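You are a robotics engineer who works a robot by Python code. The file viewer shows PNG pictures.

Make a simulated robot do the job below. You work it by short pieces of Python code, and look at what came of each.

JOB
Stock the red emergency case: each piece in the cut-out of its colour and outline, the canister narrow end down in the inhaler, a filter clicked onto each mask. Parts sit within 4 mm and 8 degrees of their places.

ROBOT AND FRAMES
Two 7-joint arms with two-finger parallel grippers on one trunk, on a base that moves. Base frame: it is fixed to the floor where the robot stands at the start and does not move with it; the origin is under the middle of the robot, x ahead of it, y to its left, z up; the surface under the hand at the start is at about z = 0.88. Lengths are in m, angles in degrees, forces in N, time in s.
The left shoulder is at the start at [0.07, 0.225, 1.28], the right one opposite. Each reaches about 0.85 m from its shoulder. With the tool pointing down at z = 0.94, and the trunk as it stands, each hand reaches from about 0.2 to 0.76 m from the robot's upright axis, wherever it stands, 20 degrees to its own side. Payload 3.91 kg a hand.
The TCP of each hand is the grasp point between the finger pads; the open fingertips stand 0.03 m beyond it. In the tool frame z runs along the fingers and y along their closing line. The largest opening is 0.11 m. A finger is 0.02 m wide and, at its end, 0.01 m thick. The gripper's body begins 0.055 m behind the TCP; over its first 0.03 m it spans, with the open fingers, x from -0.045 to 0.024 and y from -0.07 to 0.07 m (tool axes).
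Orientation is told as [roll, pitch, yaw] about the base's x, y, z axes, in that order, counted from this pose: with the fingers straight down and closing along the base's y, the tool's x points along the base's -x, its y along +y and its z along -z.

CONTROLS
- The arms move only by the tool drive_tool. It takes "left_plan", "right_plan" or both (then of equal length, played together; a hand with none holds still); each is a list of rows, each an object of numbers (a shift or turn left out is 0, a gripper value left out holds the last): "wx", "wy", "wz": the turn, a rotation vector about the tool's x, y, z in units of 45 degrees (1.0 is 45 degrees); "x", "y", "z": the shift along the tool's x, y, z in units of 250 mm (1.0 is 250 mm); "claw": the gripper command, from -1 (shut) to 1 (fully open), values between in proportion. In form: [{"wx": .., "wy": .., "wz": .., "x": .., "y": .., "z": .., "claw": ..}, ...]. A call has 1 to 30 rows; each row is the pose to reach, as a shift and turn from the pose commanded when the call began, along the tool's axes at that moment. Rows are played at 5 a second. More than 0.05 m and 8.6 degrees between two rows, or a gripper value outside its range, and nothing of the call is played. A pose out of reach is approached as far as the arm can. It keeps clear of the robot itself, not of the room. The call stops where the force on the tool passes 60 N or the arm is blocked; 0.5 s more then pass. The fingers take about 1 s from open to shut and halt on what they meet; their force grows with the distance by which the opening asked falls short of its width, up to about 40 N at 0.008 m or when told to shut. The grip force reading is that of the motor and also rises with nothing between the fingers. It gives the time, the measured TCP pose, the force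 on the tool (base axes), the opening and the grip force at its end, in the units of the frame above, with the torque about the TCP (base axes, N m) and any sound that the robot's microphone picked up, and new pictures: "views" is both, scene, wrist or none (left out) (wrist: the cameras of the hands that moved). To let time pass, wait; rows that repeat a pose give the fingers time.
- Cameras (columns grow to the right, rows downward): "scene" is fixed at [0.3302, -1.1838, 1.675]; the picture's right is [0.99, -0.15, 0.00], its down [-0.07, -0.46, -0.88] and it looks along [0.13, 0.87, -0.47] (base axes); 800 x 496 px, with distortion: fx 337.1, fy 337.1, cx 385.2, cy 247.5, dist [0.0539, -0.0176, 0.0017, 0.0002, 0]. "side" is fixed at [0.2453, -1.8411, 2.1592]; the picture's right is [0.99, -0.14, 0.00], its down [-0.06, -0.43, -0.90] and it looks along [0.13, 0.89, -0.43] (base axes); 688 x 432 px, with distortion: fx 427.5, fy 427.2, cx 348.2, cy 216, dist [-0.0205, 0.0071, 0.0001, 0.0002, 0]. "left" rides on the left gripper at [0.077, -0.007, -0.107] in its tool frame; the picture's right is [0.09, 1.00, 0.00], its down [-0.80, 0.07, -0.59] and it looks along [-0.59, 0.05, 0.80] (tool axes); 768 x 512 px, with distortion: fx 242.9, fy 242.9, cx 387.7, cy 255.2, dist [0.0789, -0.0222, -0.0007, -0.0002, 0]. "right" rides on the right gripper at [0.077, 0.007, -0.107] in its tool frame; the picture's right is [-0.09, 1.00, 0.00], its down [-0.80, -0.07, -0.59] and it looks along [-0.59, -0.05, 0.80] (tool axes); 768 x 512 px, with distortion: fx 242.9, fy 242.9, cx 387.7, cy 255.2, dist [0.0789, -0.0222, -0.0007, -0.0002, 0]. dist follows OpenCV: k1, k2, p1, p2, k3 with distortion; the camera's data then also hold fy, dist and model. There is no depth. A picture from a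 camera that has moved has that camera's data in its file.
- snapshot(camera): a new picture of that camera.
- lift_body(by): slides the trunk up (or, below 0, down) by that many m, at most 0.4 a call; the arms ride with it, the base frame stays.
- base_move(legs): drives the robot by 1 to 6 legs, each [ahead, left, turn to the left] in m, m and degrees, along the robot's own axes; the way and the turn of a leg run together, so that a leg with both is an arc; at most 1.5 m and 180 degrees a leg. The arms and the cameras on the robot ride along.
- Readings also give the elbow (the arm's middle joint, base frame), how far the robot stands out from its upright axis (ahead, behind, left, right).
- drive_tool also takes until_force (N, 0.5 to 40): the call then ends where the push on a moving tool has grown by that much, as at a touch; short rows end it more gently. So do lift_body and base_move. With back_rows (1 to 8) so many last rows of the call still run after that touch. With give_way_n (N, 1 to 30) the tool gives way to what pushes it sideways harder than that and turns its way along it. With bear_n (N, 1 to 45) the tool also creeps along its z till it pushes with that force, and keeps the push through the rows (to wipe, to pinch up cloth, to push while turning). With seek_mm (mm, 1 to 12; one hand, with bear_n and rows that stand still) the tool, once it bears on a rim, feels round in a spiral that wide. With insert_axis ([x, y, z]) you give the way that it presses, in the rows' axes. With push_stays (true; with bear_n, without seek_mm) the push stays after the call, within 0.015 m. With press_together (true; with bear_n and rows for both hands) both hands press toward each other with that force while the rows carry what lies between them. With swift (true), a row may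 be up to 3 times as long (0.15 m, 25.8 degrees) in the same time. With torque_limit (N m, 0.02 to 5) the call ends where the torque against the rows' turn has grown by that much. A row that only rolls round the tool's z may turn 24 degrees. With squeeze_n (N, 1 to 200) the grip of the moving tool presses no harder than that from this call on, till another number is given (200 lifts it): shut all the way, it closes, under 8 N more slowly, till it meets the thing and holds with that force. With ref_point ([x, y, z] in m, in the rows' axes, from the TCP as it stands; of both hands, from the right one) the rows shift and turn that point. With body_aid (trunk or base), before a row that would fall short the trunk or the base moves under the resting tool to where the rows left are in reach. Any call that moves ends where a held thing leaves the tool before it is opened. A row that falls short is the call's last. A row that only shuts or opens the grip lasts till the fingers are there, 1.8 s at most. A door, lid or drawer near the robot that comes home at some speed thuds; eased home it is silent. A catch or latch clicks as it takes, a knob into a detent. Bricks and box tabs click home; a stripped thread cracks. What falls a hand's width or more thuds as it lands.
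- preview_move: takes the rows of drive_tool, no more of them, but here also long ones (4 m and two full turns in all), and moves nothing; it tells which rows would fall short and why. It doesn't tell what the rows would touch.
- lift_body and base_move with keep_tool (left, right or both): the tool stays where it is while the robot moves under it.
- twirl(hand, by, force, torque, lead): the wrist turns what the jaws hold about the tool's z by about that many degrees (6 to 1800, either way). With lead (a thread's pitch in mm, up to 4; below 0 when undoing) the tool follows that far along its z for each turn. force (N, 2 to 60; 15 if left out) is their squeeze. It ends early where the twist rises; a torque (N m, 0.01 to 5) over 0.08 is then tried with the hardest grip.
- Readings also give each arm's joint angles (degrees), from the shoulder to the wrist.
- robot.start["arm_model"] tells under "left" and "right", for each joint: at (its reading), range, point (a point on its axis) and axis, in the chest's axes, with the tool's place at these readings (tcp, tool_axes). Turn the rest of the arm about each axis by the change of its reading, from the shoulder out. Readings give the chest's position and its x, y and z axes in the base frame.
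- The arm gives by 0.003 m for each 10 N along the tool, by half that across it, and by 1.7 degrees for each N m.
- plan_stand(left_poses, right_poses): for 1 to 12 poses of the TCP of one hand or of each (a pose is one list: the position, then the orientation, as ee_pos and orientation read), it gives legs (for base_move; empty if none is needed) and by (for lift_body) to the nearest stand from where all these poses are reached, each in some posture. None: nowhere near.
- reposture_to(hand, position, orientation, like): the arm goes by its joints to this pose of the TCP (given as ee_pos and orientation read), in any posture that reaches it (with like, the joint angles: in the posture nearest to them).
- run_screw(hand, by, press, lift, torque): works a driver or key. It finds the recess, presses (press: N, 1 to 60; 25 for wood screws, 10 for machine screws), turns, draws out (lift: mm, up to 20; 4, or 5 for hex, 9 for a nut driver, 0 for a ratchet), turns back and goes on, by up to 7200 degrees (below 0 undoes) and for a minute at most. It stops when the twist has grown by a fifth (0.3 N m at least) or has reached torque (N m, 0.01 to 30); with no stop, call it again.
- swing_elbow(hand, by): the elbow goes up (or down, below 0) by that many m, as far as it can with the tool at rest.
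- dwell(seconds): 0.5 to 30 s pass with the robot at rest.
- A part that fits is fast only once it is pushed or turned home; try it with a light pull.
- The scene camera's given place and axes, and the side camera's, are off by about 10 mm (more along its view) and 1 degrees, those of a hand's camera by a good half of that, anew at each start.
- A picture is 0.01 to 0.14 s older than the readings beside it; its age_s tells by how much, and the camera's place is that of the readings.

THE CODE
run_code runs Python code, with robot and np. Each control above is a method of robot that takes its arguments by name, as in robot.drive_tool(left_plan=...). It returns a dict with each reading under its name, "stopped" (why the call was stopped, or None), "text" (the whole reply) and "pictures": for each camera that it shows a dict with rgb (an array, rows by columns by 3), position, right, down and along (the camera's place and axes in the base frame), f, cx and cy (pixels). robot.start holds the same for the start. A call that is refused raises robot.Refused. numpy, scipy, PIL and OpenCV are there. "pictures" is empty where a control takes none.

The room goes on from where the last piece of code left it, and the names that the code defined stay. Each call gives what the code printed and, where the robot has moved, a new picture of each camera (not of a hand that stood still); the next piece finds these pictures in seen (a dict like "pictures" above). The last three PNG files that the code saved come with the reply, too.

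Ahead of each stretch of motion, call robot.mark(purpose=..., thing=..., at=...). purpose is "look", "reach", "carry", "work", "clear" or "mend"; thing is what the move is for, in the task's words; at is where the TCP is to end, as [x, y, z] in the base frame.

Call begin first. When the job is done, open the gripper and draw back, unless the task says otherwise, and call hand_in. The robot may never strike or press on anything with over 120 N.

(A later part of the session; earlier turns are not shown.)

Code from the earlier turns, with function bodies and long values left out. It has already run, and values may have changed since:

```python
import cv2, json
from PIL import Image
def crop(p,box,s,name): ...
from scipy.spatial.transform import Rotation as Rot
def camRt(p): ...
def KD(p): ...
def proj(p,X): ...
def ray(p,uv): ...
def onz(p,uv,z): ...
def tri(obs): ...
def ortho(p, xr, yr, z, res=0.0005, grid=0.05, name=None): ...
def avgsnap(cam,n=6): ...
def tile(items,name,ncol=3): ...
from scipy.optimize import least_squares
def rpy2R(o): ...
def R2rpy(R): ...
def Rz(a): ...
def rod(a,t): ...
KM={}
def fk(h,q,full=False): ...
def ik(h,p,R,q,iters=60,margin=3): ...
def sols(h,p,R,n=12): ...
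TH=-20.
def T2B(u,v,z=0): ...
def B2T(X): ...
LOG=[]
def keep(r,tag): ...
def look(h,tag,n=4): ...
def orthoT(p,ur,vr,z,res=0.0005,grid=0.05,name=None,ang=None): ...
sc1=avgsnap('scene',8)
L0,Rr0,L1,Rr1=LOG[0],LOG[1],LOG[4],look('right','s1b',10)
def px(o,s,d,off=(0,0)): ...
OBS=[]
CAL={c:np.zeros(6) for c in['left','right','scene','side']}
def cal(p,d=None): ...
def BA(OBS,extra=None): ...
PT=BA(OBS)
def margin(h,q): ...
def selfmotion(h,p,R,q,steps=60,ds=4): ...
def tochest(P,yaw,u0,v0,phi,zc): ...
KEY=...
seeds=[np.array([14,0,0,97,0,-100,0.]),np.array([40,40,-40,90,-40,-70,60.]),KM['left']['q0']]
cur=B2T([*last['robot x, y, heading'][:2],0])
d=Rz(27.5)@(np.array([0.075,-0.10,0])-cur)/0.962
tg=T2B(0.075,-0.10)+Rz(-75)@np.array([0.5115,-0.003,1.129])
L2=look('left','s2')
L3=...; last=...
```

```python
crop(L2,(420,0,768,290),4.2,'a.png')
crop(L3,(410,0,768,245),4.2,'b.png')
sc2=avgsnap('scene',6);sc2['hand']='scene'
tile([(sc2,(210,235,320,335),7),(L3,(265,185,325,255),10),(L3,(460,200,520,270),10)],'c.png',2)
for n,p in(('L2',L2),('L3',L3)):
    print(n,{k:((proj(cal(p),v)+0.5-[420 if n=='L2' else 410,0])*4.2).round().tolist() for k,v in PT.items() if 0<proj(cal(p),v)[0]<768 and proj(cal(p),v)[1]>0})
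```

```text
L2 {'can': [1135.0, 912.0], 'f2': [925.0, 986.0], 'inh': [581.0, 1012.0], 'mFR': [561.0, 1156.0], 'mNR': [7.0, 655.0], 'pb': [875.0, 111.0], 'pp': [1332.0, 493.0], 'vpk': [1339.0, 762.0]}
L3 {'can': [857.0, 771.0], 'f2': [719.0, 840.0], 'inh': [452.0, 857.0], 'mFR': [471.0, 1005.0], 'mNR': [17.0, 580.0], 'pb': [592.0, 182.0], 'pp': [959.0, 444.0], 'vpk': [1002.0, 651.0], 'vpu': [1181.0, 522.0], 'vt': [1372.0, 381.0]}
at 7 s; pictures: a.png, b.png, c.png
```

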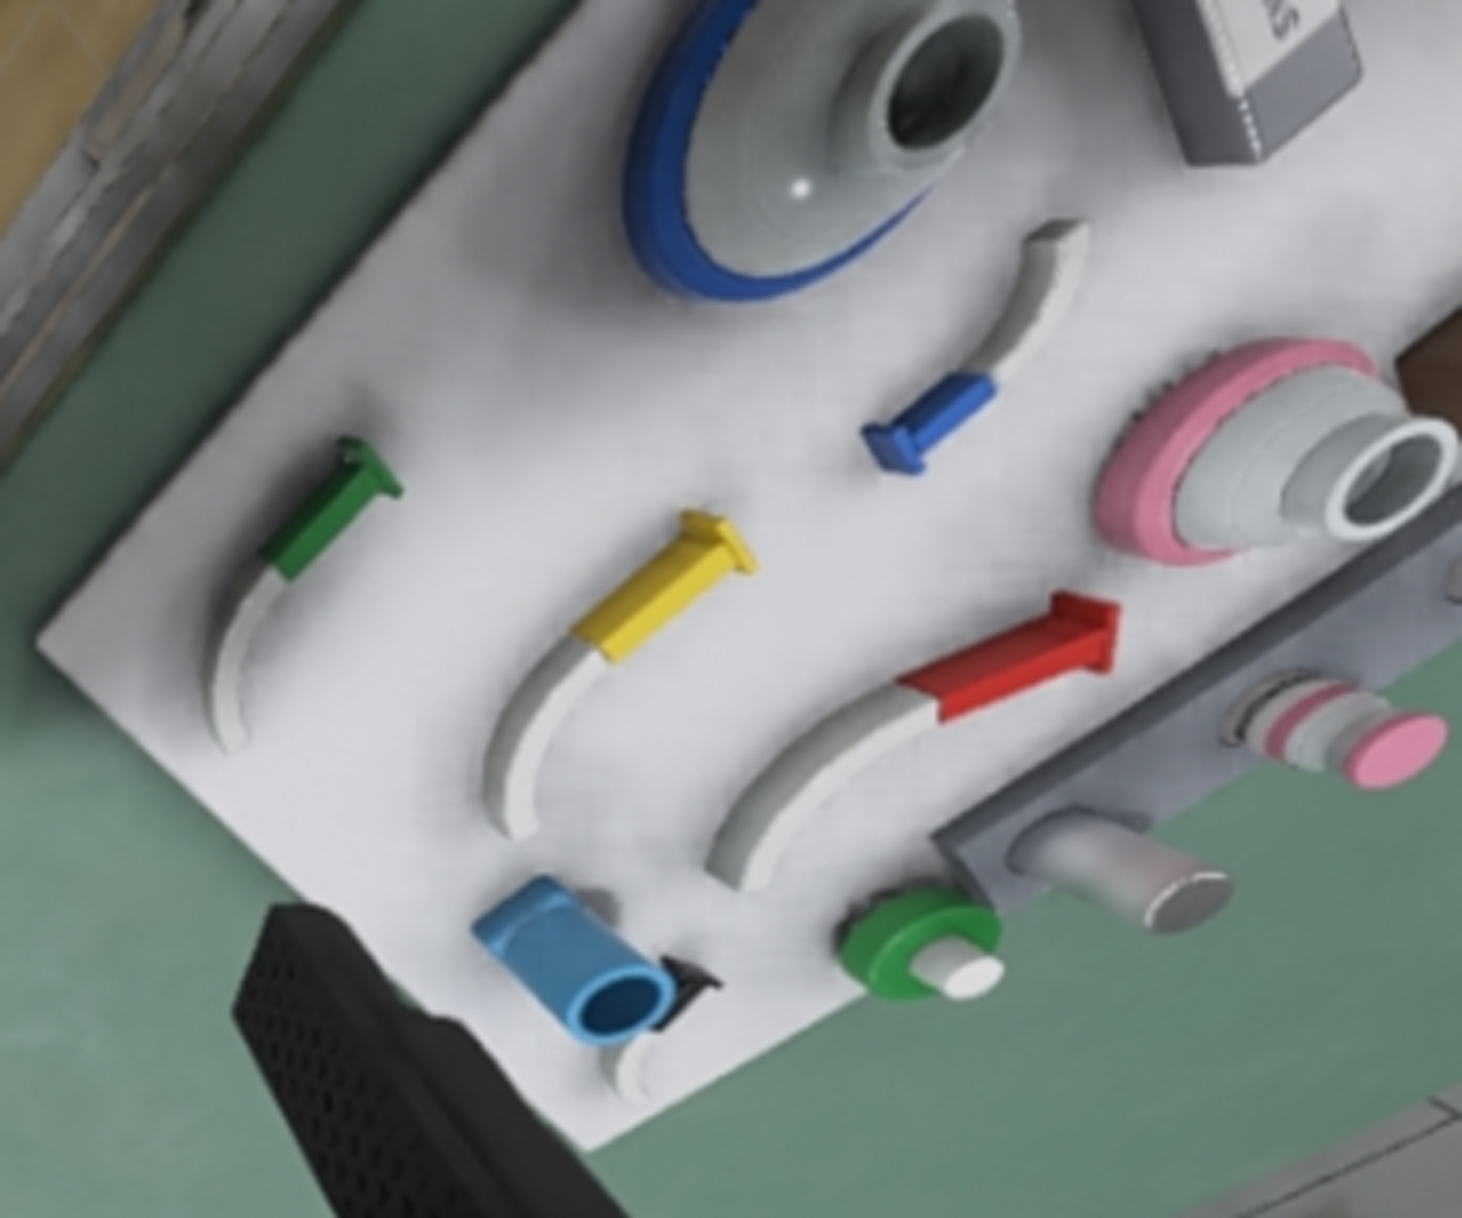

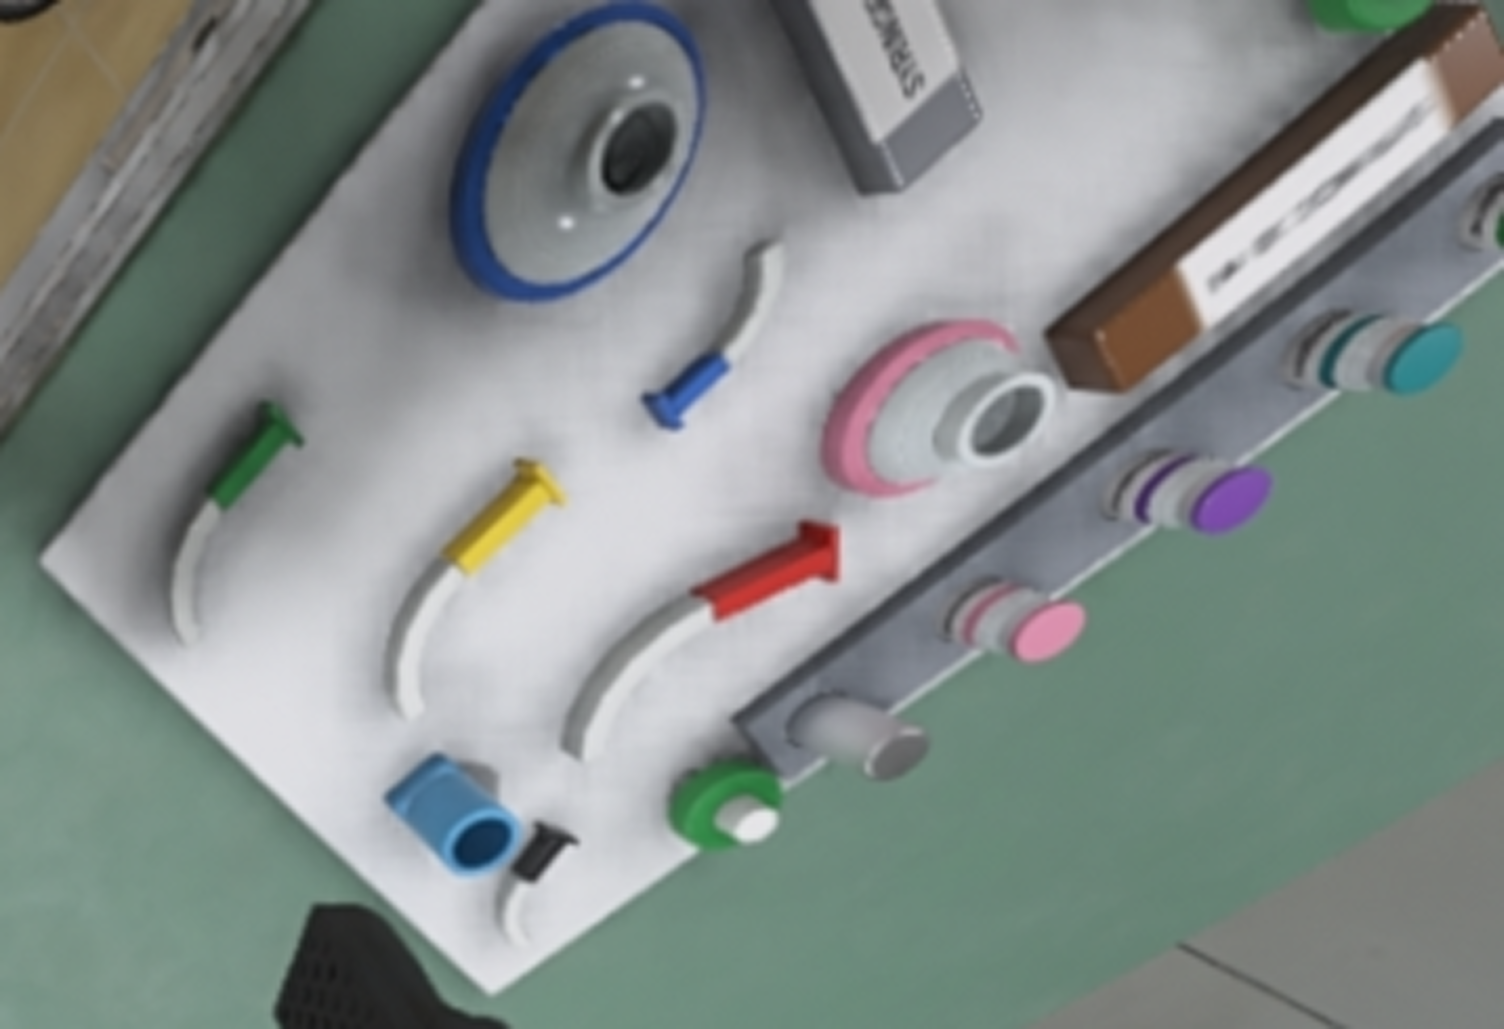

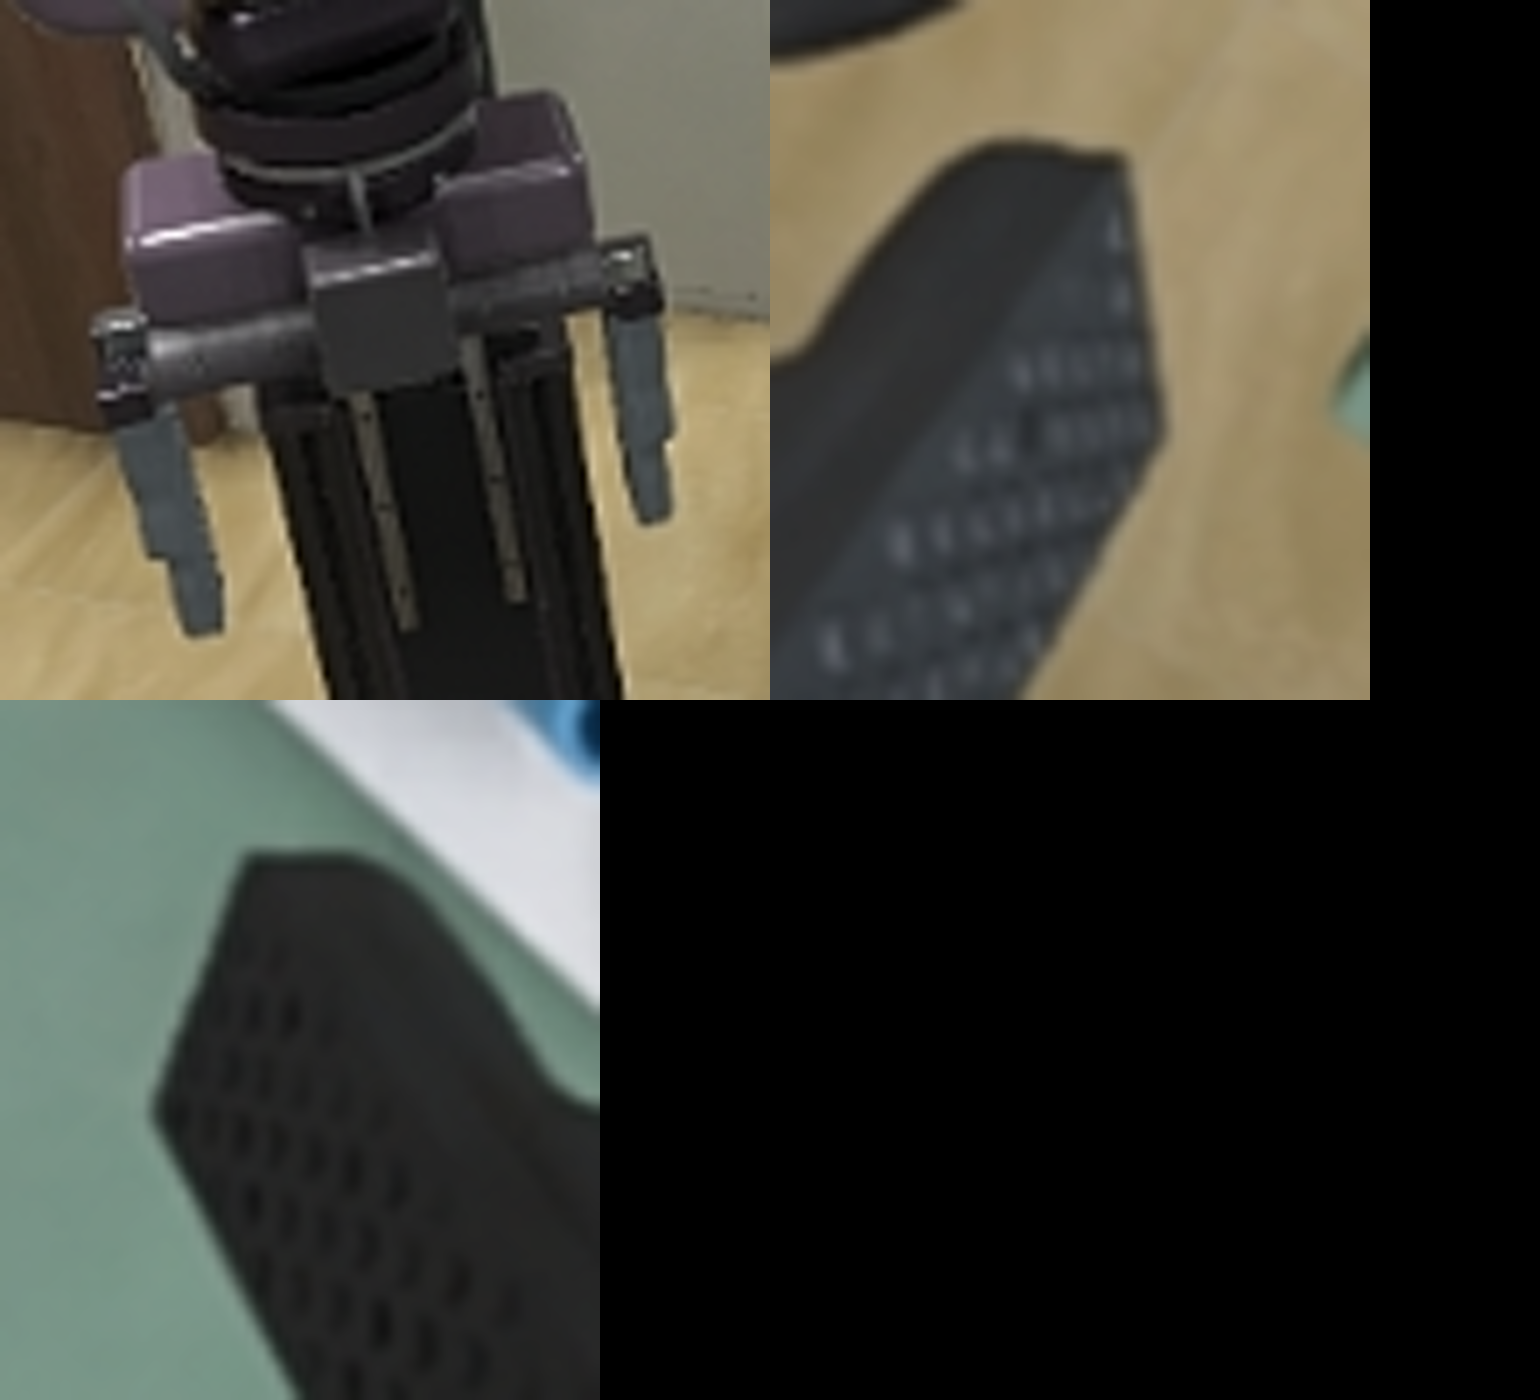

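```python
OBS.append((L2,px((420,0),4.2,dict(can=(1188,901),f2=(972,976),inh=(620,1001),mFR=(590,1152),mNR=(35,642),pb=(946,80),pp=(1392,479),vpk=(1399,750)))))
OBS.append((L3,px((410,0),4.2,dict(can=(895,752),f2=(754,823),inh=(483,842),mFR=(493,996),mNR=(39,562),pb=(639,148),pp=(1007,419),vpk=(1049,632),vpu=(1233,500),vt=(1427,358)))))
for p in(L0,Rr0):p['stand']=0
for p in(L1,Rr1):p['stand']=1
STD={0:np.zeros(3),1:np.zeros(3)}
def cal(p,d=None,sd=None):
    d=CAL[p['hand']] if d is None else d
    R,c=camRt(p); q=dict(p)
    c=c+R.T@d[:3]; R2=Rot.from_rotvec(d[3:]).as_matrix()@R
    if 'stand' in p:
        s=(STD if sd is None else sd)[p['stand']]; M=Rz(np.degrees(s[2]))
        c=M@c+[s[0],s[1],0]; R2=R2@M.T
    q['position']=c; q['right'],q['down'],q['along']=R2
    return q
FT={'left':np.array([*px((265,185),10,dict(a=(1125,158),b=(1168,432)),(770,0)).values(),*px((460,200),10,dict(c=(246,853),d=(150,1110)),(0,700)).values()]),
    'right':np.array(list(px((245,160),5.5,dict(a=(216,318),b=(270,463),c=(1284,226),d=(1259,381))).values()))}
def toolcam(p):
    # the given camera in its tool frame
    R=rpy2R(p['ori']); q=dict(p); q.pop('stand',None)
    q['position']=R.T@(np.array(p['position'])-p['ee'])
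    for k in('right','down','along'): q[k]=R.T@np.array(p[k])
    return q
for p in LOG: print(p['hand'],toolcam(p)['position'].round(4),toolcam(p)['along'].round(4),toolcam(p)['right'].round(4))
TC={'left':toolcam(L3),'right':toolcam(Rr1)}
def BA(OBS,usef=1.0):
    names=sorted({k for p,o in OBS for k in o})
    X0=np.array([tri([(cal(p),o[k]) for p,o in OBS if k in o])[0] for k in names])
    cs=list(CAL)
    def f(x):
        D={c:x[6*i:6*i+6] for i,c in enumerate(cs)}; sd={0:x[24:27],1:x[27:30]}; g=x[30:33]; X=x[33:].reshape(-1,3); r=[]
        for p,o in OBS:
            ks=list(o); r.append(((proj(cal(p,D[p['hand']],sd),X[[names.index(k) for k in ks]])-np.array([o[k] for k in ks]))/0.4).ravel())
        for c in cs:
            s=1 if c in('scene','side') else 0.55
            r.append(D[c]/(s*np.r_[0.008,0.008,0.014,[np.radians(0.8)]*3]))
        r.append(x[24:30]/np.array([0.01,0.01,0.01]*2))
        T=np.array([[sx*(0.01+g[0]),sy*(0.055+g[1]),0.03+g[2]] for sy in(-1,1) for sx in(1,-1)])
        r.append(g/[0.001,0.003,0.001])
        for h in FT: r.append(usef*(proj(cal(TC[h],D[h]),T)-FT[h]).ravel()/0.7)
        P=dict(zip(names,X))
        for gg in(['mNL','mNR','mFL','mFR'],['cNL','cNR','cFL','cFR'],['f1','f2'],['vg','vt','vpu','vpk']):
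            z=np.array([P[k][2] for k in gg]); r.append((z-z.mean())/0.0003)
        return np.concatenate(r)
    s=least_squares(f,np.r_[np.concatenate([CAL[c] for c in cs]),STD[0],STD[1],0,0,0,X0.ravel()],loss='soft_l1',x_scale='jac')
    for i,c in enumerate(cs): CAL[c]=s.x[6*i:6*i+6]; print(c,(CAL[c][:3]*1000).round(1),np.degrees(CAL[c][3:]).round(2))
    STD[0]=s.x[24:27];STD[1]=s.x[27:30]; print('stand',(s.x[24:30]*1000).round(1),'finger',(s.x[30:33]*1000).round(1))
    print('rms',np.sqrt(np.mean(s.fun**2)))
    return dict(zip(names,s.x[33:].reshape(-1,3)))
PT=BA(OBS,0); print(B2T(PT['mNR']),B2T(PT['cFL']))
PT=BA(OBS,1)
for k,v in PT.items(): print(k,B2T(v).round(4))
```

```text
left [ 0.0773 -0.0056 -0.1067] [-0.5937  0.0533  0.8029] [ 8.810e-02  9.961e-01 -9.000e-04]
right [ 0.0782  0.0055 -0.1068] [-0.5932 -0.0497  0.8036] [-8.460e-02  9.964e-01 -9.000e-04]
left [ 0.0772 -0.0072 -0.1079] [-0.5926  0.0518  0.8039] [ 8.700e-02  9.963e-01 -1.000e-04]
right [ 0.0783  0.0051 -0.1068] [-0.5929 -0.0516  0.8035] [-8.630e-02  9.963e-01  4.000e-04]
left [ 0.0772 -0.0072 -0.1079] [-0.5926  0.0518  0.8039] [ 8.700e-02  9.963e-01 -1.000e-04]
right [ 0.0783  0.0051 -0.1068] [-0.5929 -0.0516  0.8035] [-8.630e-02  9.963e-01  4.000e-04]
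left [ 0.0763 -0.0062 -0.1091] [-0.5924  0.0524  0.8039] [8.860e-02 9.961e-01 4.000e-04]
left [ 0.078  -0.0064 -0.1091] [-0.5927  0.0523  0.8036] [8.870e-02 9.961e-01 5.000e-04]
left [-1.2 -0.  -5.4] [0.54 0.65 0.  ]
right [2.7 2.4 2.3] [-0.06 -0.06 -0.55]
scene [-3.3  1.3  4.9] [0.17 1.25 0.34]
side [ 2.7  5.1 -0.4] [ 0.45  0.44 -0.23]
stand [1.8 4.3 3.2 2.1 4.  5.2] finger [ 0. -0. -0.]
rms 0.7131529766253475
[ 0.41423388 -0.49849297  0.89024399] [0.83649167 0.35703558 0.91399639]
left [-1.4  0.6 -2.1] [ 0.57  0.66 -0.08]
right [6.5 1.  4.9] [ 0.13  0.17 -0.61]
scene [-2.9  3.   4.3] [0.24 1.19 0.31]
side [ 2.6  5.8 -0.4] [ 0.52  0.39 -0.26]
stand [ 0.3 -1.4  4.9  0.8 -0.1  5.8] finger [-0.3  2.8 -0.1]
rms 0.7351279202253084
cFL [0.8386 0.352  0.9124]
cFR [ 0.8242 -0.0422  0.9125]
cNL [0.5438 0.3617 0.9125]
cNR [ 0.5295 -0.0315  0.9126]
can [ 0.7181 -0.3349  0.948 ]
f1 [ 0.6116 -0.1186  0.9299]
f2 [ 0.7231 -0.3788  0.9302]
inh [ 0.6255 -0.4551  0.9502]
inhC [0.6299 0.1415 0.8979]
mFL [ 0.7523 -0.0807  0.8887]
mFR [ 0.7554 -0.4994  0.8888]
mNL [ 0.415  -0.0801  0.8886]
mNR [ 0.4159 -0.5005  0.8886]
pb [ 0.4684 -0.3052  0.9399]
pp [ 0.6302 -0.2635  0.9406]
vg [ 0.7175 -0.1097  0.9389]
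vpk [ 0.7192 -0.2788  0.9393]
vpu [ 0.7188 -0.2225  0.939 ]
vt [ 0.7187 -0.1664  0.939 ]
at 7 s; pictures: none, as the robot has not moved
```

```python
print(np.array(L3['position'])-L2['position'],L3['ee']-L2['ee'])
def add(p,d):
    for q,o in OBS:
        if q is p: o.update(d); return
    OBS.append((p,dict(d)))
add(L1,px((245,115),4.5,dict(gNR=(550,228),gNL=(886,270),gFL=(864,362),gFR=(543,322),bNR=(928,281),bNL=(1340,327),bFL=(1287,423),bFR=(901,381))))
add(Rr1,px((560,205),5,dict(gNR=(188,1003),gNL=(503,990),gFL=(450,1056),gFR=(160,1066),bNR=(535,990),bNL=(922,976),bFL=(858,1046),bFR=(490,1060)),(0,800)))
add(L0,px((290,140),5,dict(gNR=(140,187),gNL=(470,343),gFL=(432,417),gFR=(108,270),bNR=(508,367),bNL=(852,524),bFL=(793,594),bFR=(464,446))))
PT=BA(OBS,1)
for k,v in PT.items():
    if k[0] in 'gbcm' or k=='inhC': print(k,B2T(v).round(4))
CA=TH-2.0
def B2C(X): return np.asarray(X,float)@Rz(CA)
def C2B(a,b,z=0): return Rz(CA)@np.array([a,b,z],float)
print({k:B2C(PT[k]).round(4) for k in('cNR','cNL','cFL','cFR')})
orthoT(cal(L1),(0.52,0.84),(-0.03,0.40),0.904,0.0003,0.02,'a.png',CA);
```

```text
[-1.000e-04  2.300e-03  1.298e-01] [0.0003 0.0006 0.1298]
left [-1.5  0.5 -1.6] [ 0.59  0.65 -0.08]
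right [6.1 1.  5.1] [ 0.13  0.06 -0.56]
scene [-3.5  3.7  4.6] [0.22 1.16 0.34]
side [ 2.   6.6 -0. ] [ 0.51  0.38 -0.24]
stand [ 0.6 -1.6  3.6  0.8 -0.7  5. ] finger [-0.4  2.7 -0.1]
rms 0.7196107720495092
bFL [0.6005 0.3383 0.9079]
bFR [0.5954 0.2126 0.9072]
bNL [0.5692 0.3401 0.9072]
bNR [0.5652 0.2139 0.9048]
cFL [0.8385 0.3523 0.9127]
cFR [ 0.8242 -0.0427  0.9127]
cNL [0.5444 0.3603 0.9127]
cNR [ 0.5298 -0.0318  0.9128]
can [ 0.718  -0.3352  0.948 ]
gFL [0.5919 0.2    0.9045]
gFR [0.5863 0.0977 0.907 ]
gNL [0.562  0.1998 0.9074]
gNR [0.5597 0.0991 0.9039]
inhC [0.6298 0.1407 0.8986]
mFL [ 0.7524 -0.0811  0.8887]
mFR [ 0.7553 -0.4996  0.8889]
mNL [ 0.4149 -0.0806  0.8887]
mNR [ 0.416  -0.5007  0.8886]
{'cNR': array([ 0.5306, -0.0133,  0.9128]), 'cNL': array([0.5315, 0.3791, 0.9127]), 'cFL': array([0.8257, 0.3814, 0.9127]), 'cFR': array([ 0.8252, -0.014 ,  0.9127])}
at 7 s; pictures: a.png
```

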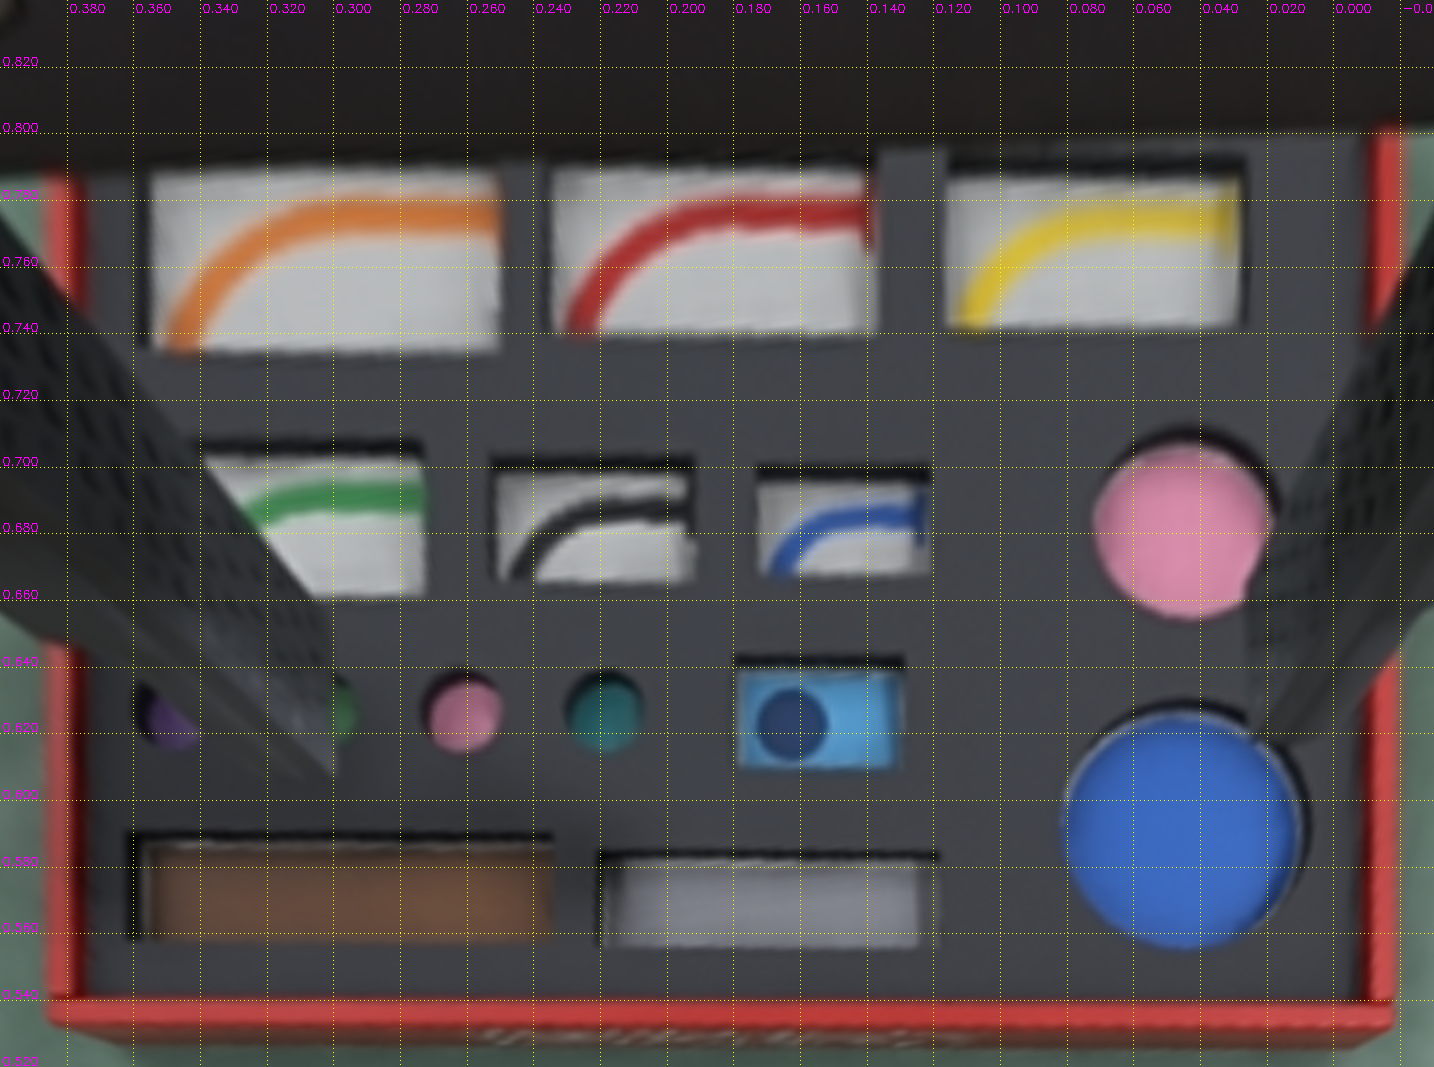

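```python
def chest():
    return np.array(last['chest position']),np.array(last['chest axes']).T
def ikB(P,R,seed):
    c,M=chest(); return ik('left',M.T@(np.array(P)-c),M.T@R,seed)
def fkB(q,full=False):
    c,M=chest(); p,R,Ps,As=fk('left',q,True)
    return (M@p+c,M@R,Ps@M.T+c) if full else (M@p+c,M@R)
q0=np.array(last['left_joint angles']); print(fkB(q0)[0],last['left_ee_pos'])
P=T2B(0.512,-0.234,1.035); q1,ok=ikB(P,rpy2R([0,0,TH]),[-13,-2,10,122,0,-109,45]); print(q1.round(1),ok)
for s in np.linspace(0,1,11):
    p,R,Ps=fkB(q0+(q1-q0)*s,True); print(round(s,1),B2T(p).round(3),B2T(R[:,2]).round(2),B2T(Ps[3]).round(2))
zt=0.907
print([B2T(tri([(cal(L2),px((420,0),4.2,dict(a=a))['a']),(cal(L3),px((410,0),4.2,dict(a=b))['a'])])[0]).round(4) for a,b in(((1262,162),(900,190)),((1364,75),(984,117)))])
orthoT(cal(L1),(0.44,0.58),(-0.30,-0.18),0.908,0.0003,0.02,'a.png');orthoT(cal(Rr1),(0.44,0.58),(-0.30,-0.18),0.908,0.0003,0.02,'b.png');
```

```text
[ 0.16713031 -0.613411    1.26032302] [0.1675, -0.6178, 1.2577]
[ -13.3   -2.6   10.9  124.9    0.  -111.4   43.9] True
0.0 [ 0.367 -0.519  1.26 ] [-0. -0. -1.] [ 0.47 -0.25  1.54]
0.1 [ 0.273 -0.549  1.219] [-0.17 -0.16 -0.97] [ 0.48 -0.27  1.48]
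0.2 [ 0.183 -0.572  1.221] [-0.38 -0.34 -0.86] [ 0.48 -0.28  1.41]
0.3 [ 0.126 -0.594  1.262] [-0.53 -0.53 -0.66] [ 0.47 -0.27  1.35]
0.4 [ 0.125 -0.619  1.316] [-0.54 -0.72 -0.43] [ 0.46 -0.26  1.29]
0.5 [ 0.184 -0.638  1.35 ] [-0.38 -0.88 -0.29] [ 0.44 -0.23  1.23]
0.6 [ 0.284 -0.637  1.339] [-0.12 -0.95 -0.3 ] [ 0.41 -0.2   1.18]
0.7 [ 0.394 -0.598  1.278] [ 0.13 -0.87 -0.47] [ 0.38 -0.16  1.15]
0.8 [ 0.479 -0.511  1.186] [ 0.26 -0.65 -0.72] [ 0.34 -0.11  1.12]
0.9 [ 0.519 -0.382  1.095] [ 0.21 -0.32 -0.92] [ 0.3  -0.05  1.11]
1.0 [ 0.512 -0.234  1.035] [ 0. -0. -1.] [0.27 0.   1.11]
[array([ 0.5531, -0.2488,  0.9131]), array([ 0.5576, -0.2218,  0.907 ])]
at 7 s; pictures: a.png, b.png
```

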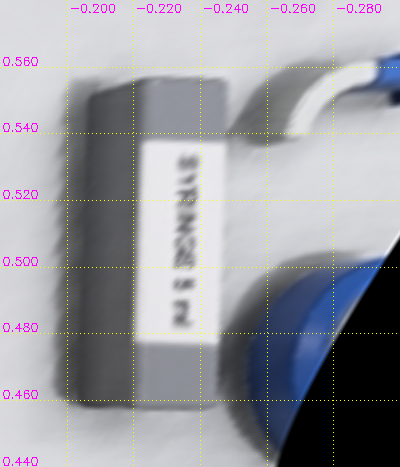

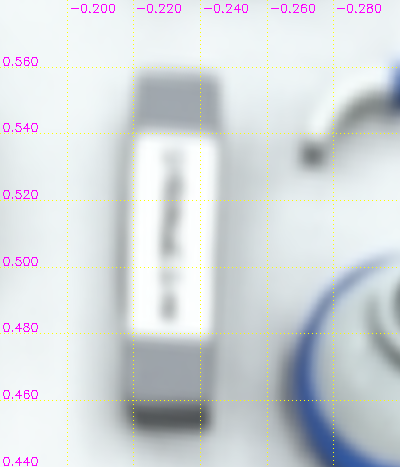

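```python
P=T2B(0.508,-0.233,1.03); yaw=TH-1.8
q1,ok=ikB(P,rpy2R([0,0,yaw]),q1)
robot.mark(purpose='reach',thing='grey syringe pack',at=T2B(0.508,-0.233,0.928).tolist())
try:
    last=robot.reposture_to(hand='left',position=P.tolist(),orientation=[0,0,yaw],like=q1.tolist())
    print(last['text']); print(P); L4=look('left','gray hover')
    CP,CR=P.copy(),rpy2R([0,0,yaw])
except robot.Refused as e: print('refused',e)
```

```text
t: 13.0
left_ee_pos: [0.3972, -0.3927, 1.0301]
left_orientation: [-0.1, -0.1, -21.9]
left_contact_force: [0.2, -0.4, 0.4]
left_torque: [0.0, 0.04, 0.01]
left_finger_gap: 0.11
left_grasp_force: 0.0
left_joint angles: [-14.8, -2.3, 10.0, 125.2, 1.0, -110.0, 42.1]
left_elbow: [0.2508, -0.078, 1.1168]
right_ee_pos: [-0.2707, -0.5309, 1.3116]
right_orientation: [0.1, 0.2, -75.0]
right_contact_force: [-0.2, -0.8, 0.1]
right_torque: [-0.01, 0.0, 0.0]
right_finger_gap: 0.1101
right_grasp_force: 0.1
right_joint angles: [20.2, 129.8, -8.1, 126.5, -77.9, 38.8, 120.5]
right_elbow: [-0.3993, -0.2583, 1.5924]
trunk travel left (down, up): [-0.905, 0.035]
robot x, y, heading: [0.038, -0.122, -75.2]
stands out: [0.417, 0.265, 0.33, 0.538]
chest position: [0.0374, -0.1247, 1.4093]
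chest axes: [[0.2568, -0.9665, -0.0019], [0.9665, 0.2568, 0.001], [-0.0005, -0.0021, 1.0]]
[ 0.39767316 -0.39269461  1.03      ]
pic 8 left gray hover
at 13 s; pictures: scene, left, side
```

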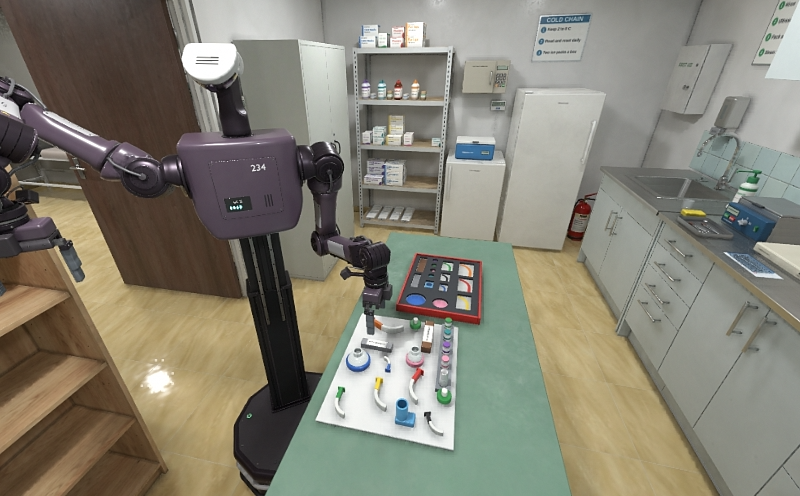

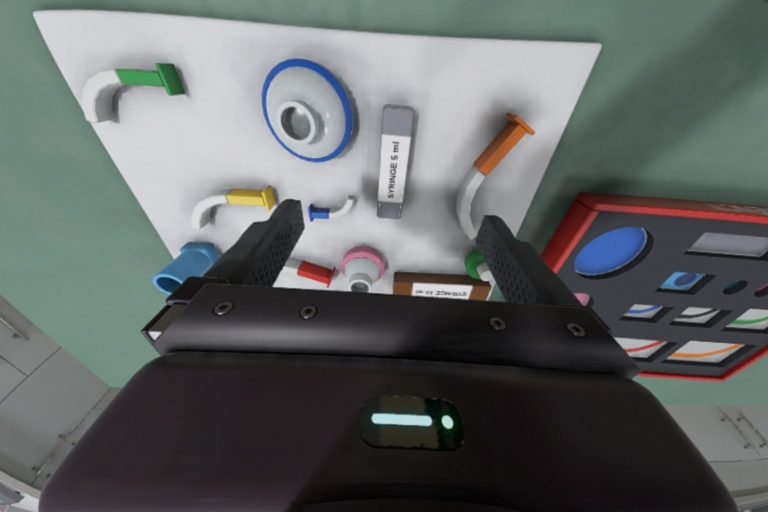

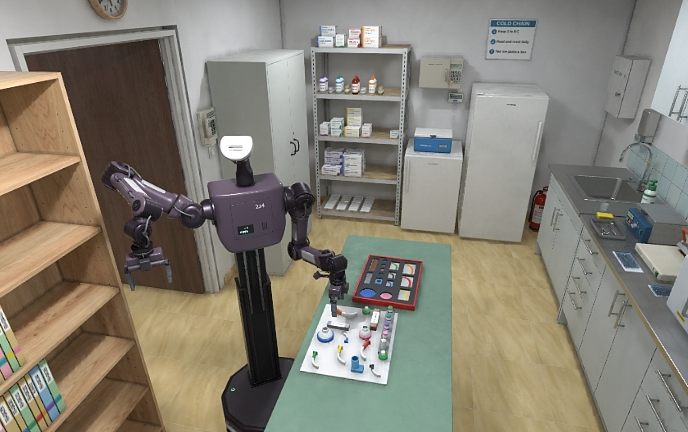

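```python
TCP0=np.array([0.0772,-0.0067,-0.1074]); TC['left']['position']=TCP0.copy()
def fuse(p,cmd=None):
    if 'raw' not in p: p['raw']=np.array(p['position'])
    R=rpy2R(p['ori']); L=[p['raw'],p['ee']+R@TCP0]
    p['position']=np.mean(L,0); return p
for p in LOG:
    if p['hand']=='left': fuse(p)
def marks(p,pts,box,s,name,col=(255,0,0)):
    x0,y0,x1,y1=box
    im=cv2.resize(p['rgb'][y0:y1,x0:x1],None,fx=s,fy=s,interpolation=cv2.INTER_CUBIC)
    for k,v in pts.items():
        q=(proj(cal(p),v)+0.5-[x0,y0])*s
        if 0<q[0]<im.shape[1] and 0<q[1]<im.shape[0]:
            cv2.drawMarker(im,(int(q[0]),int(q[1])),col,cv2.MARKER_CROSS,9,1); cv2.putText(im,k,(int(q[0])+6,int(q[1])-6),0,0.4,col,1)
    Image.fromarray(im).save(name)
marks(L4,PT,(20,0,420,300),3.6,'a.png'); marks(L4,PT,(420,20,768,390),3.6,'b.png')
orthoT(cal(L4),(0.42,0.60),(-0.36,-0.10),0.909,0.0002,0.02,'c.png');
```

```text
at 13 s; pictures: a.png, b.png, c.png
```

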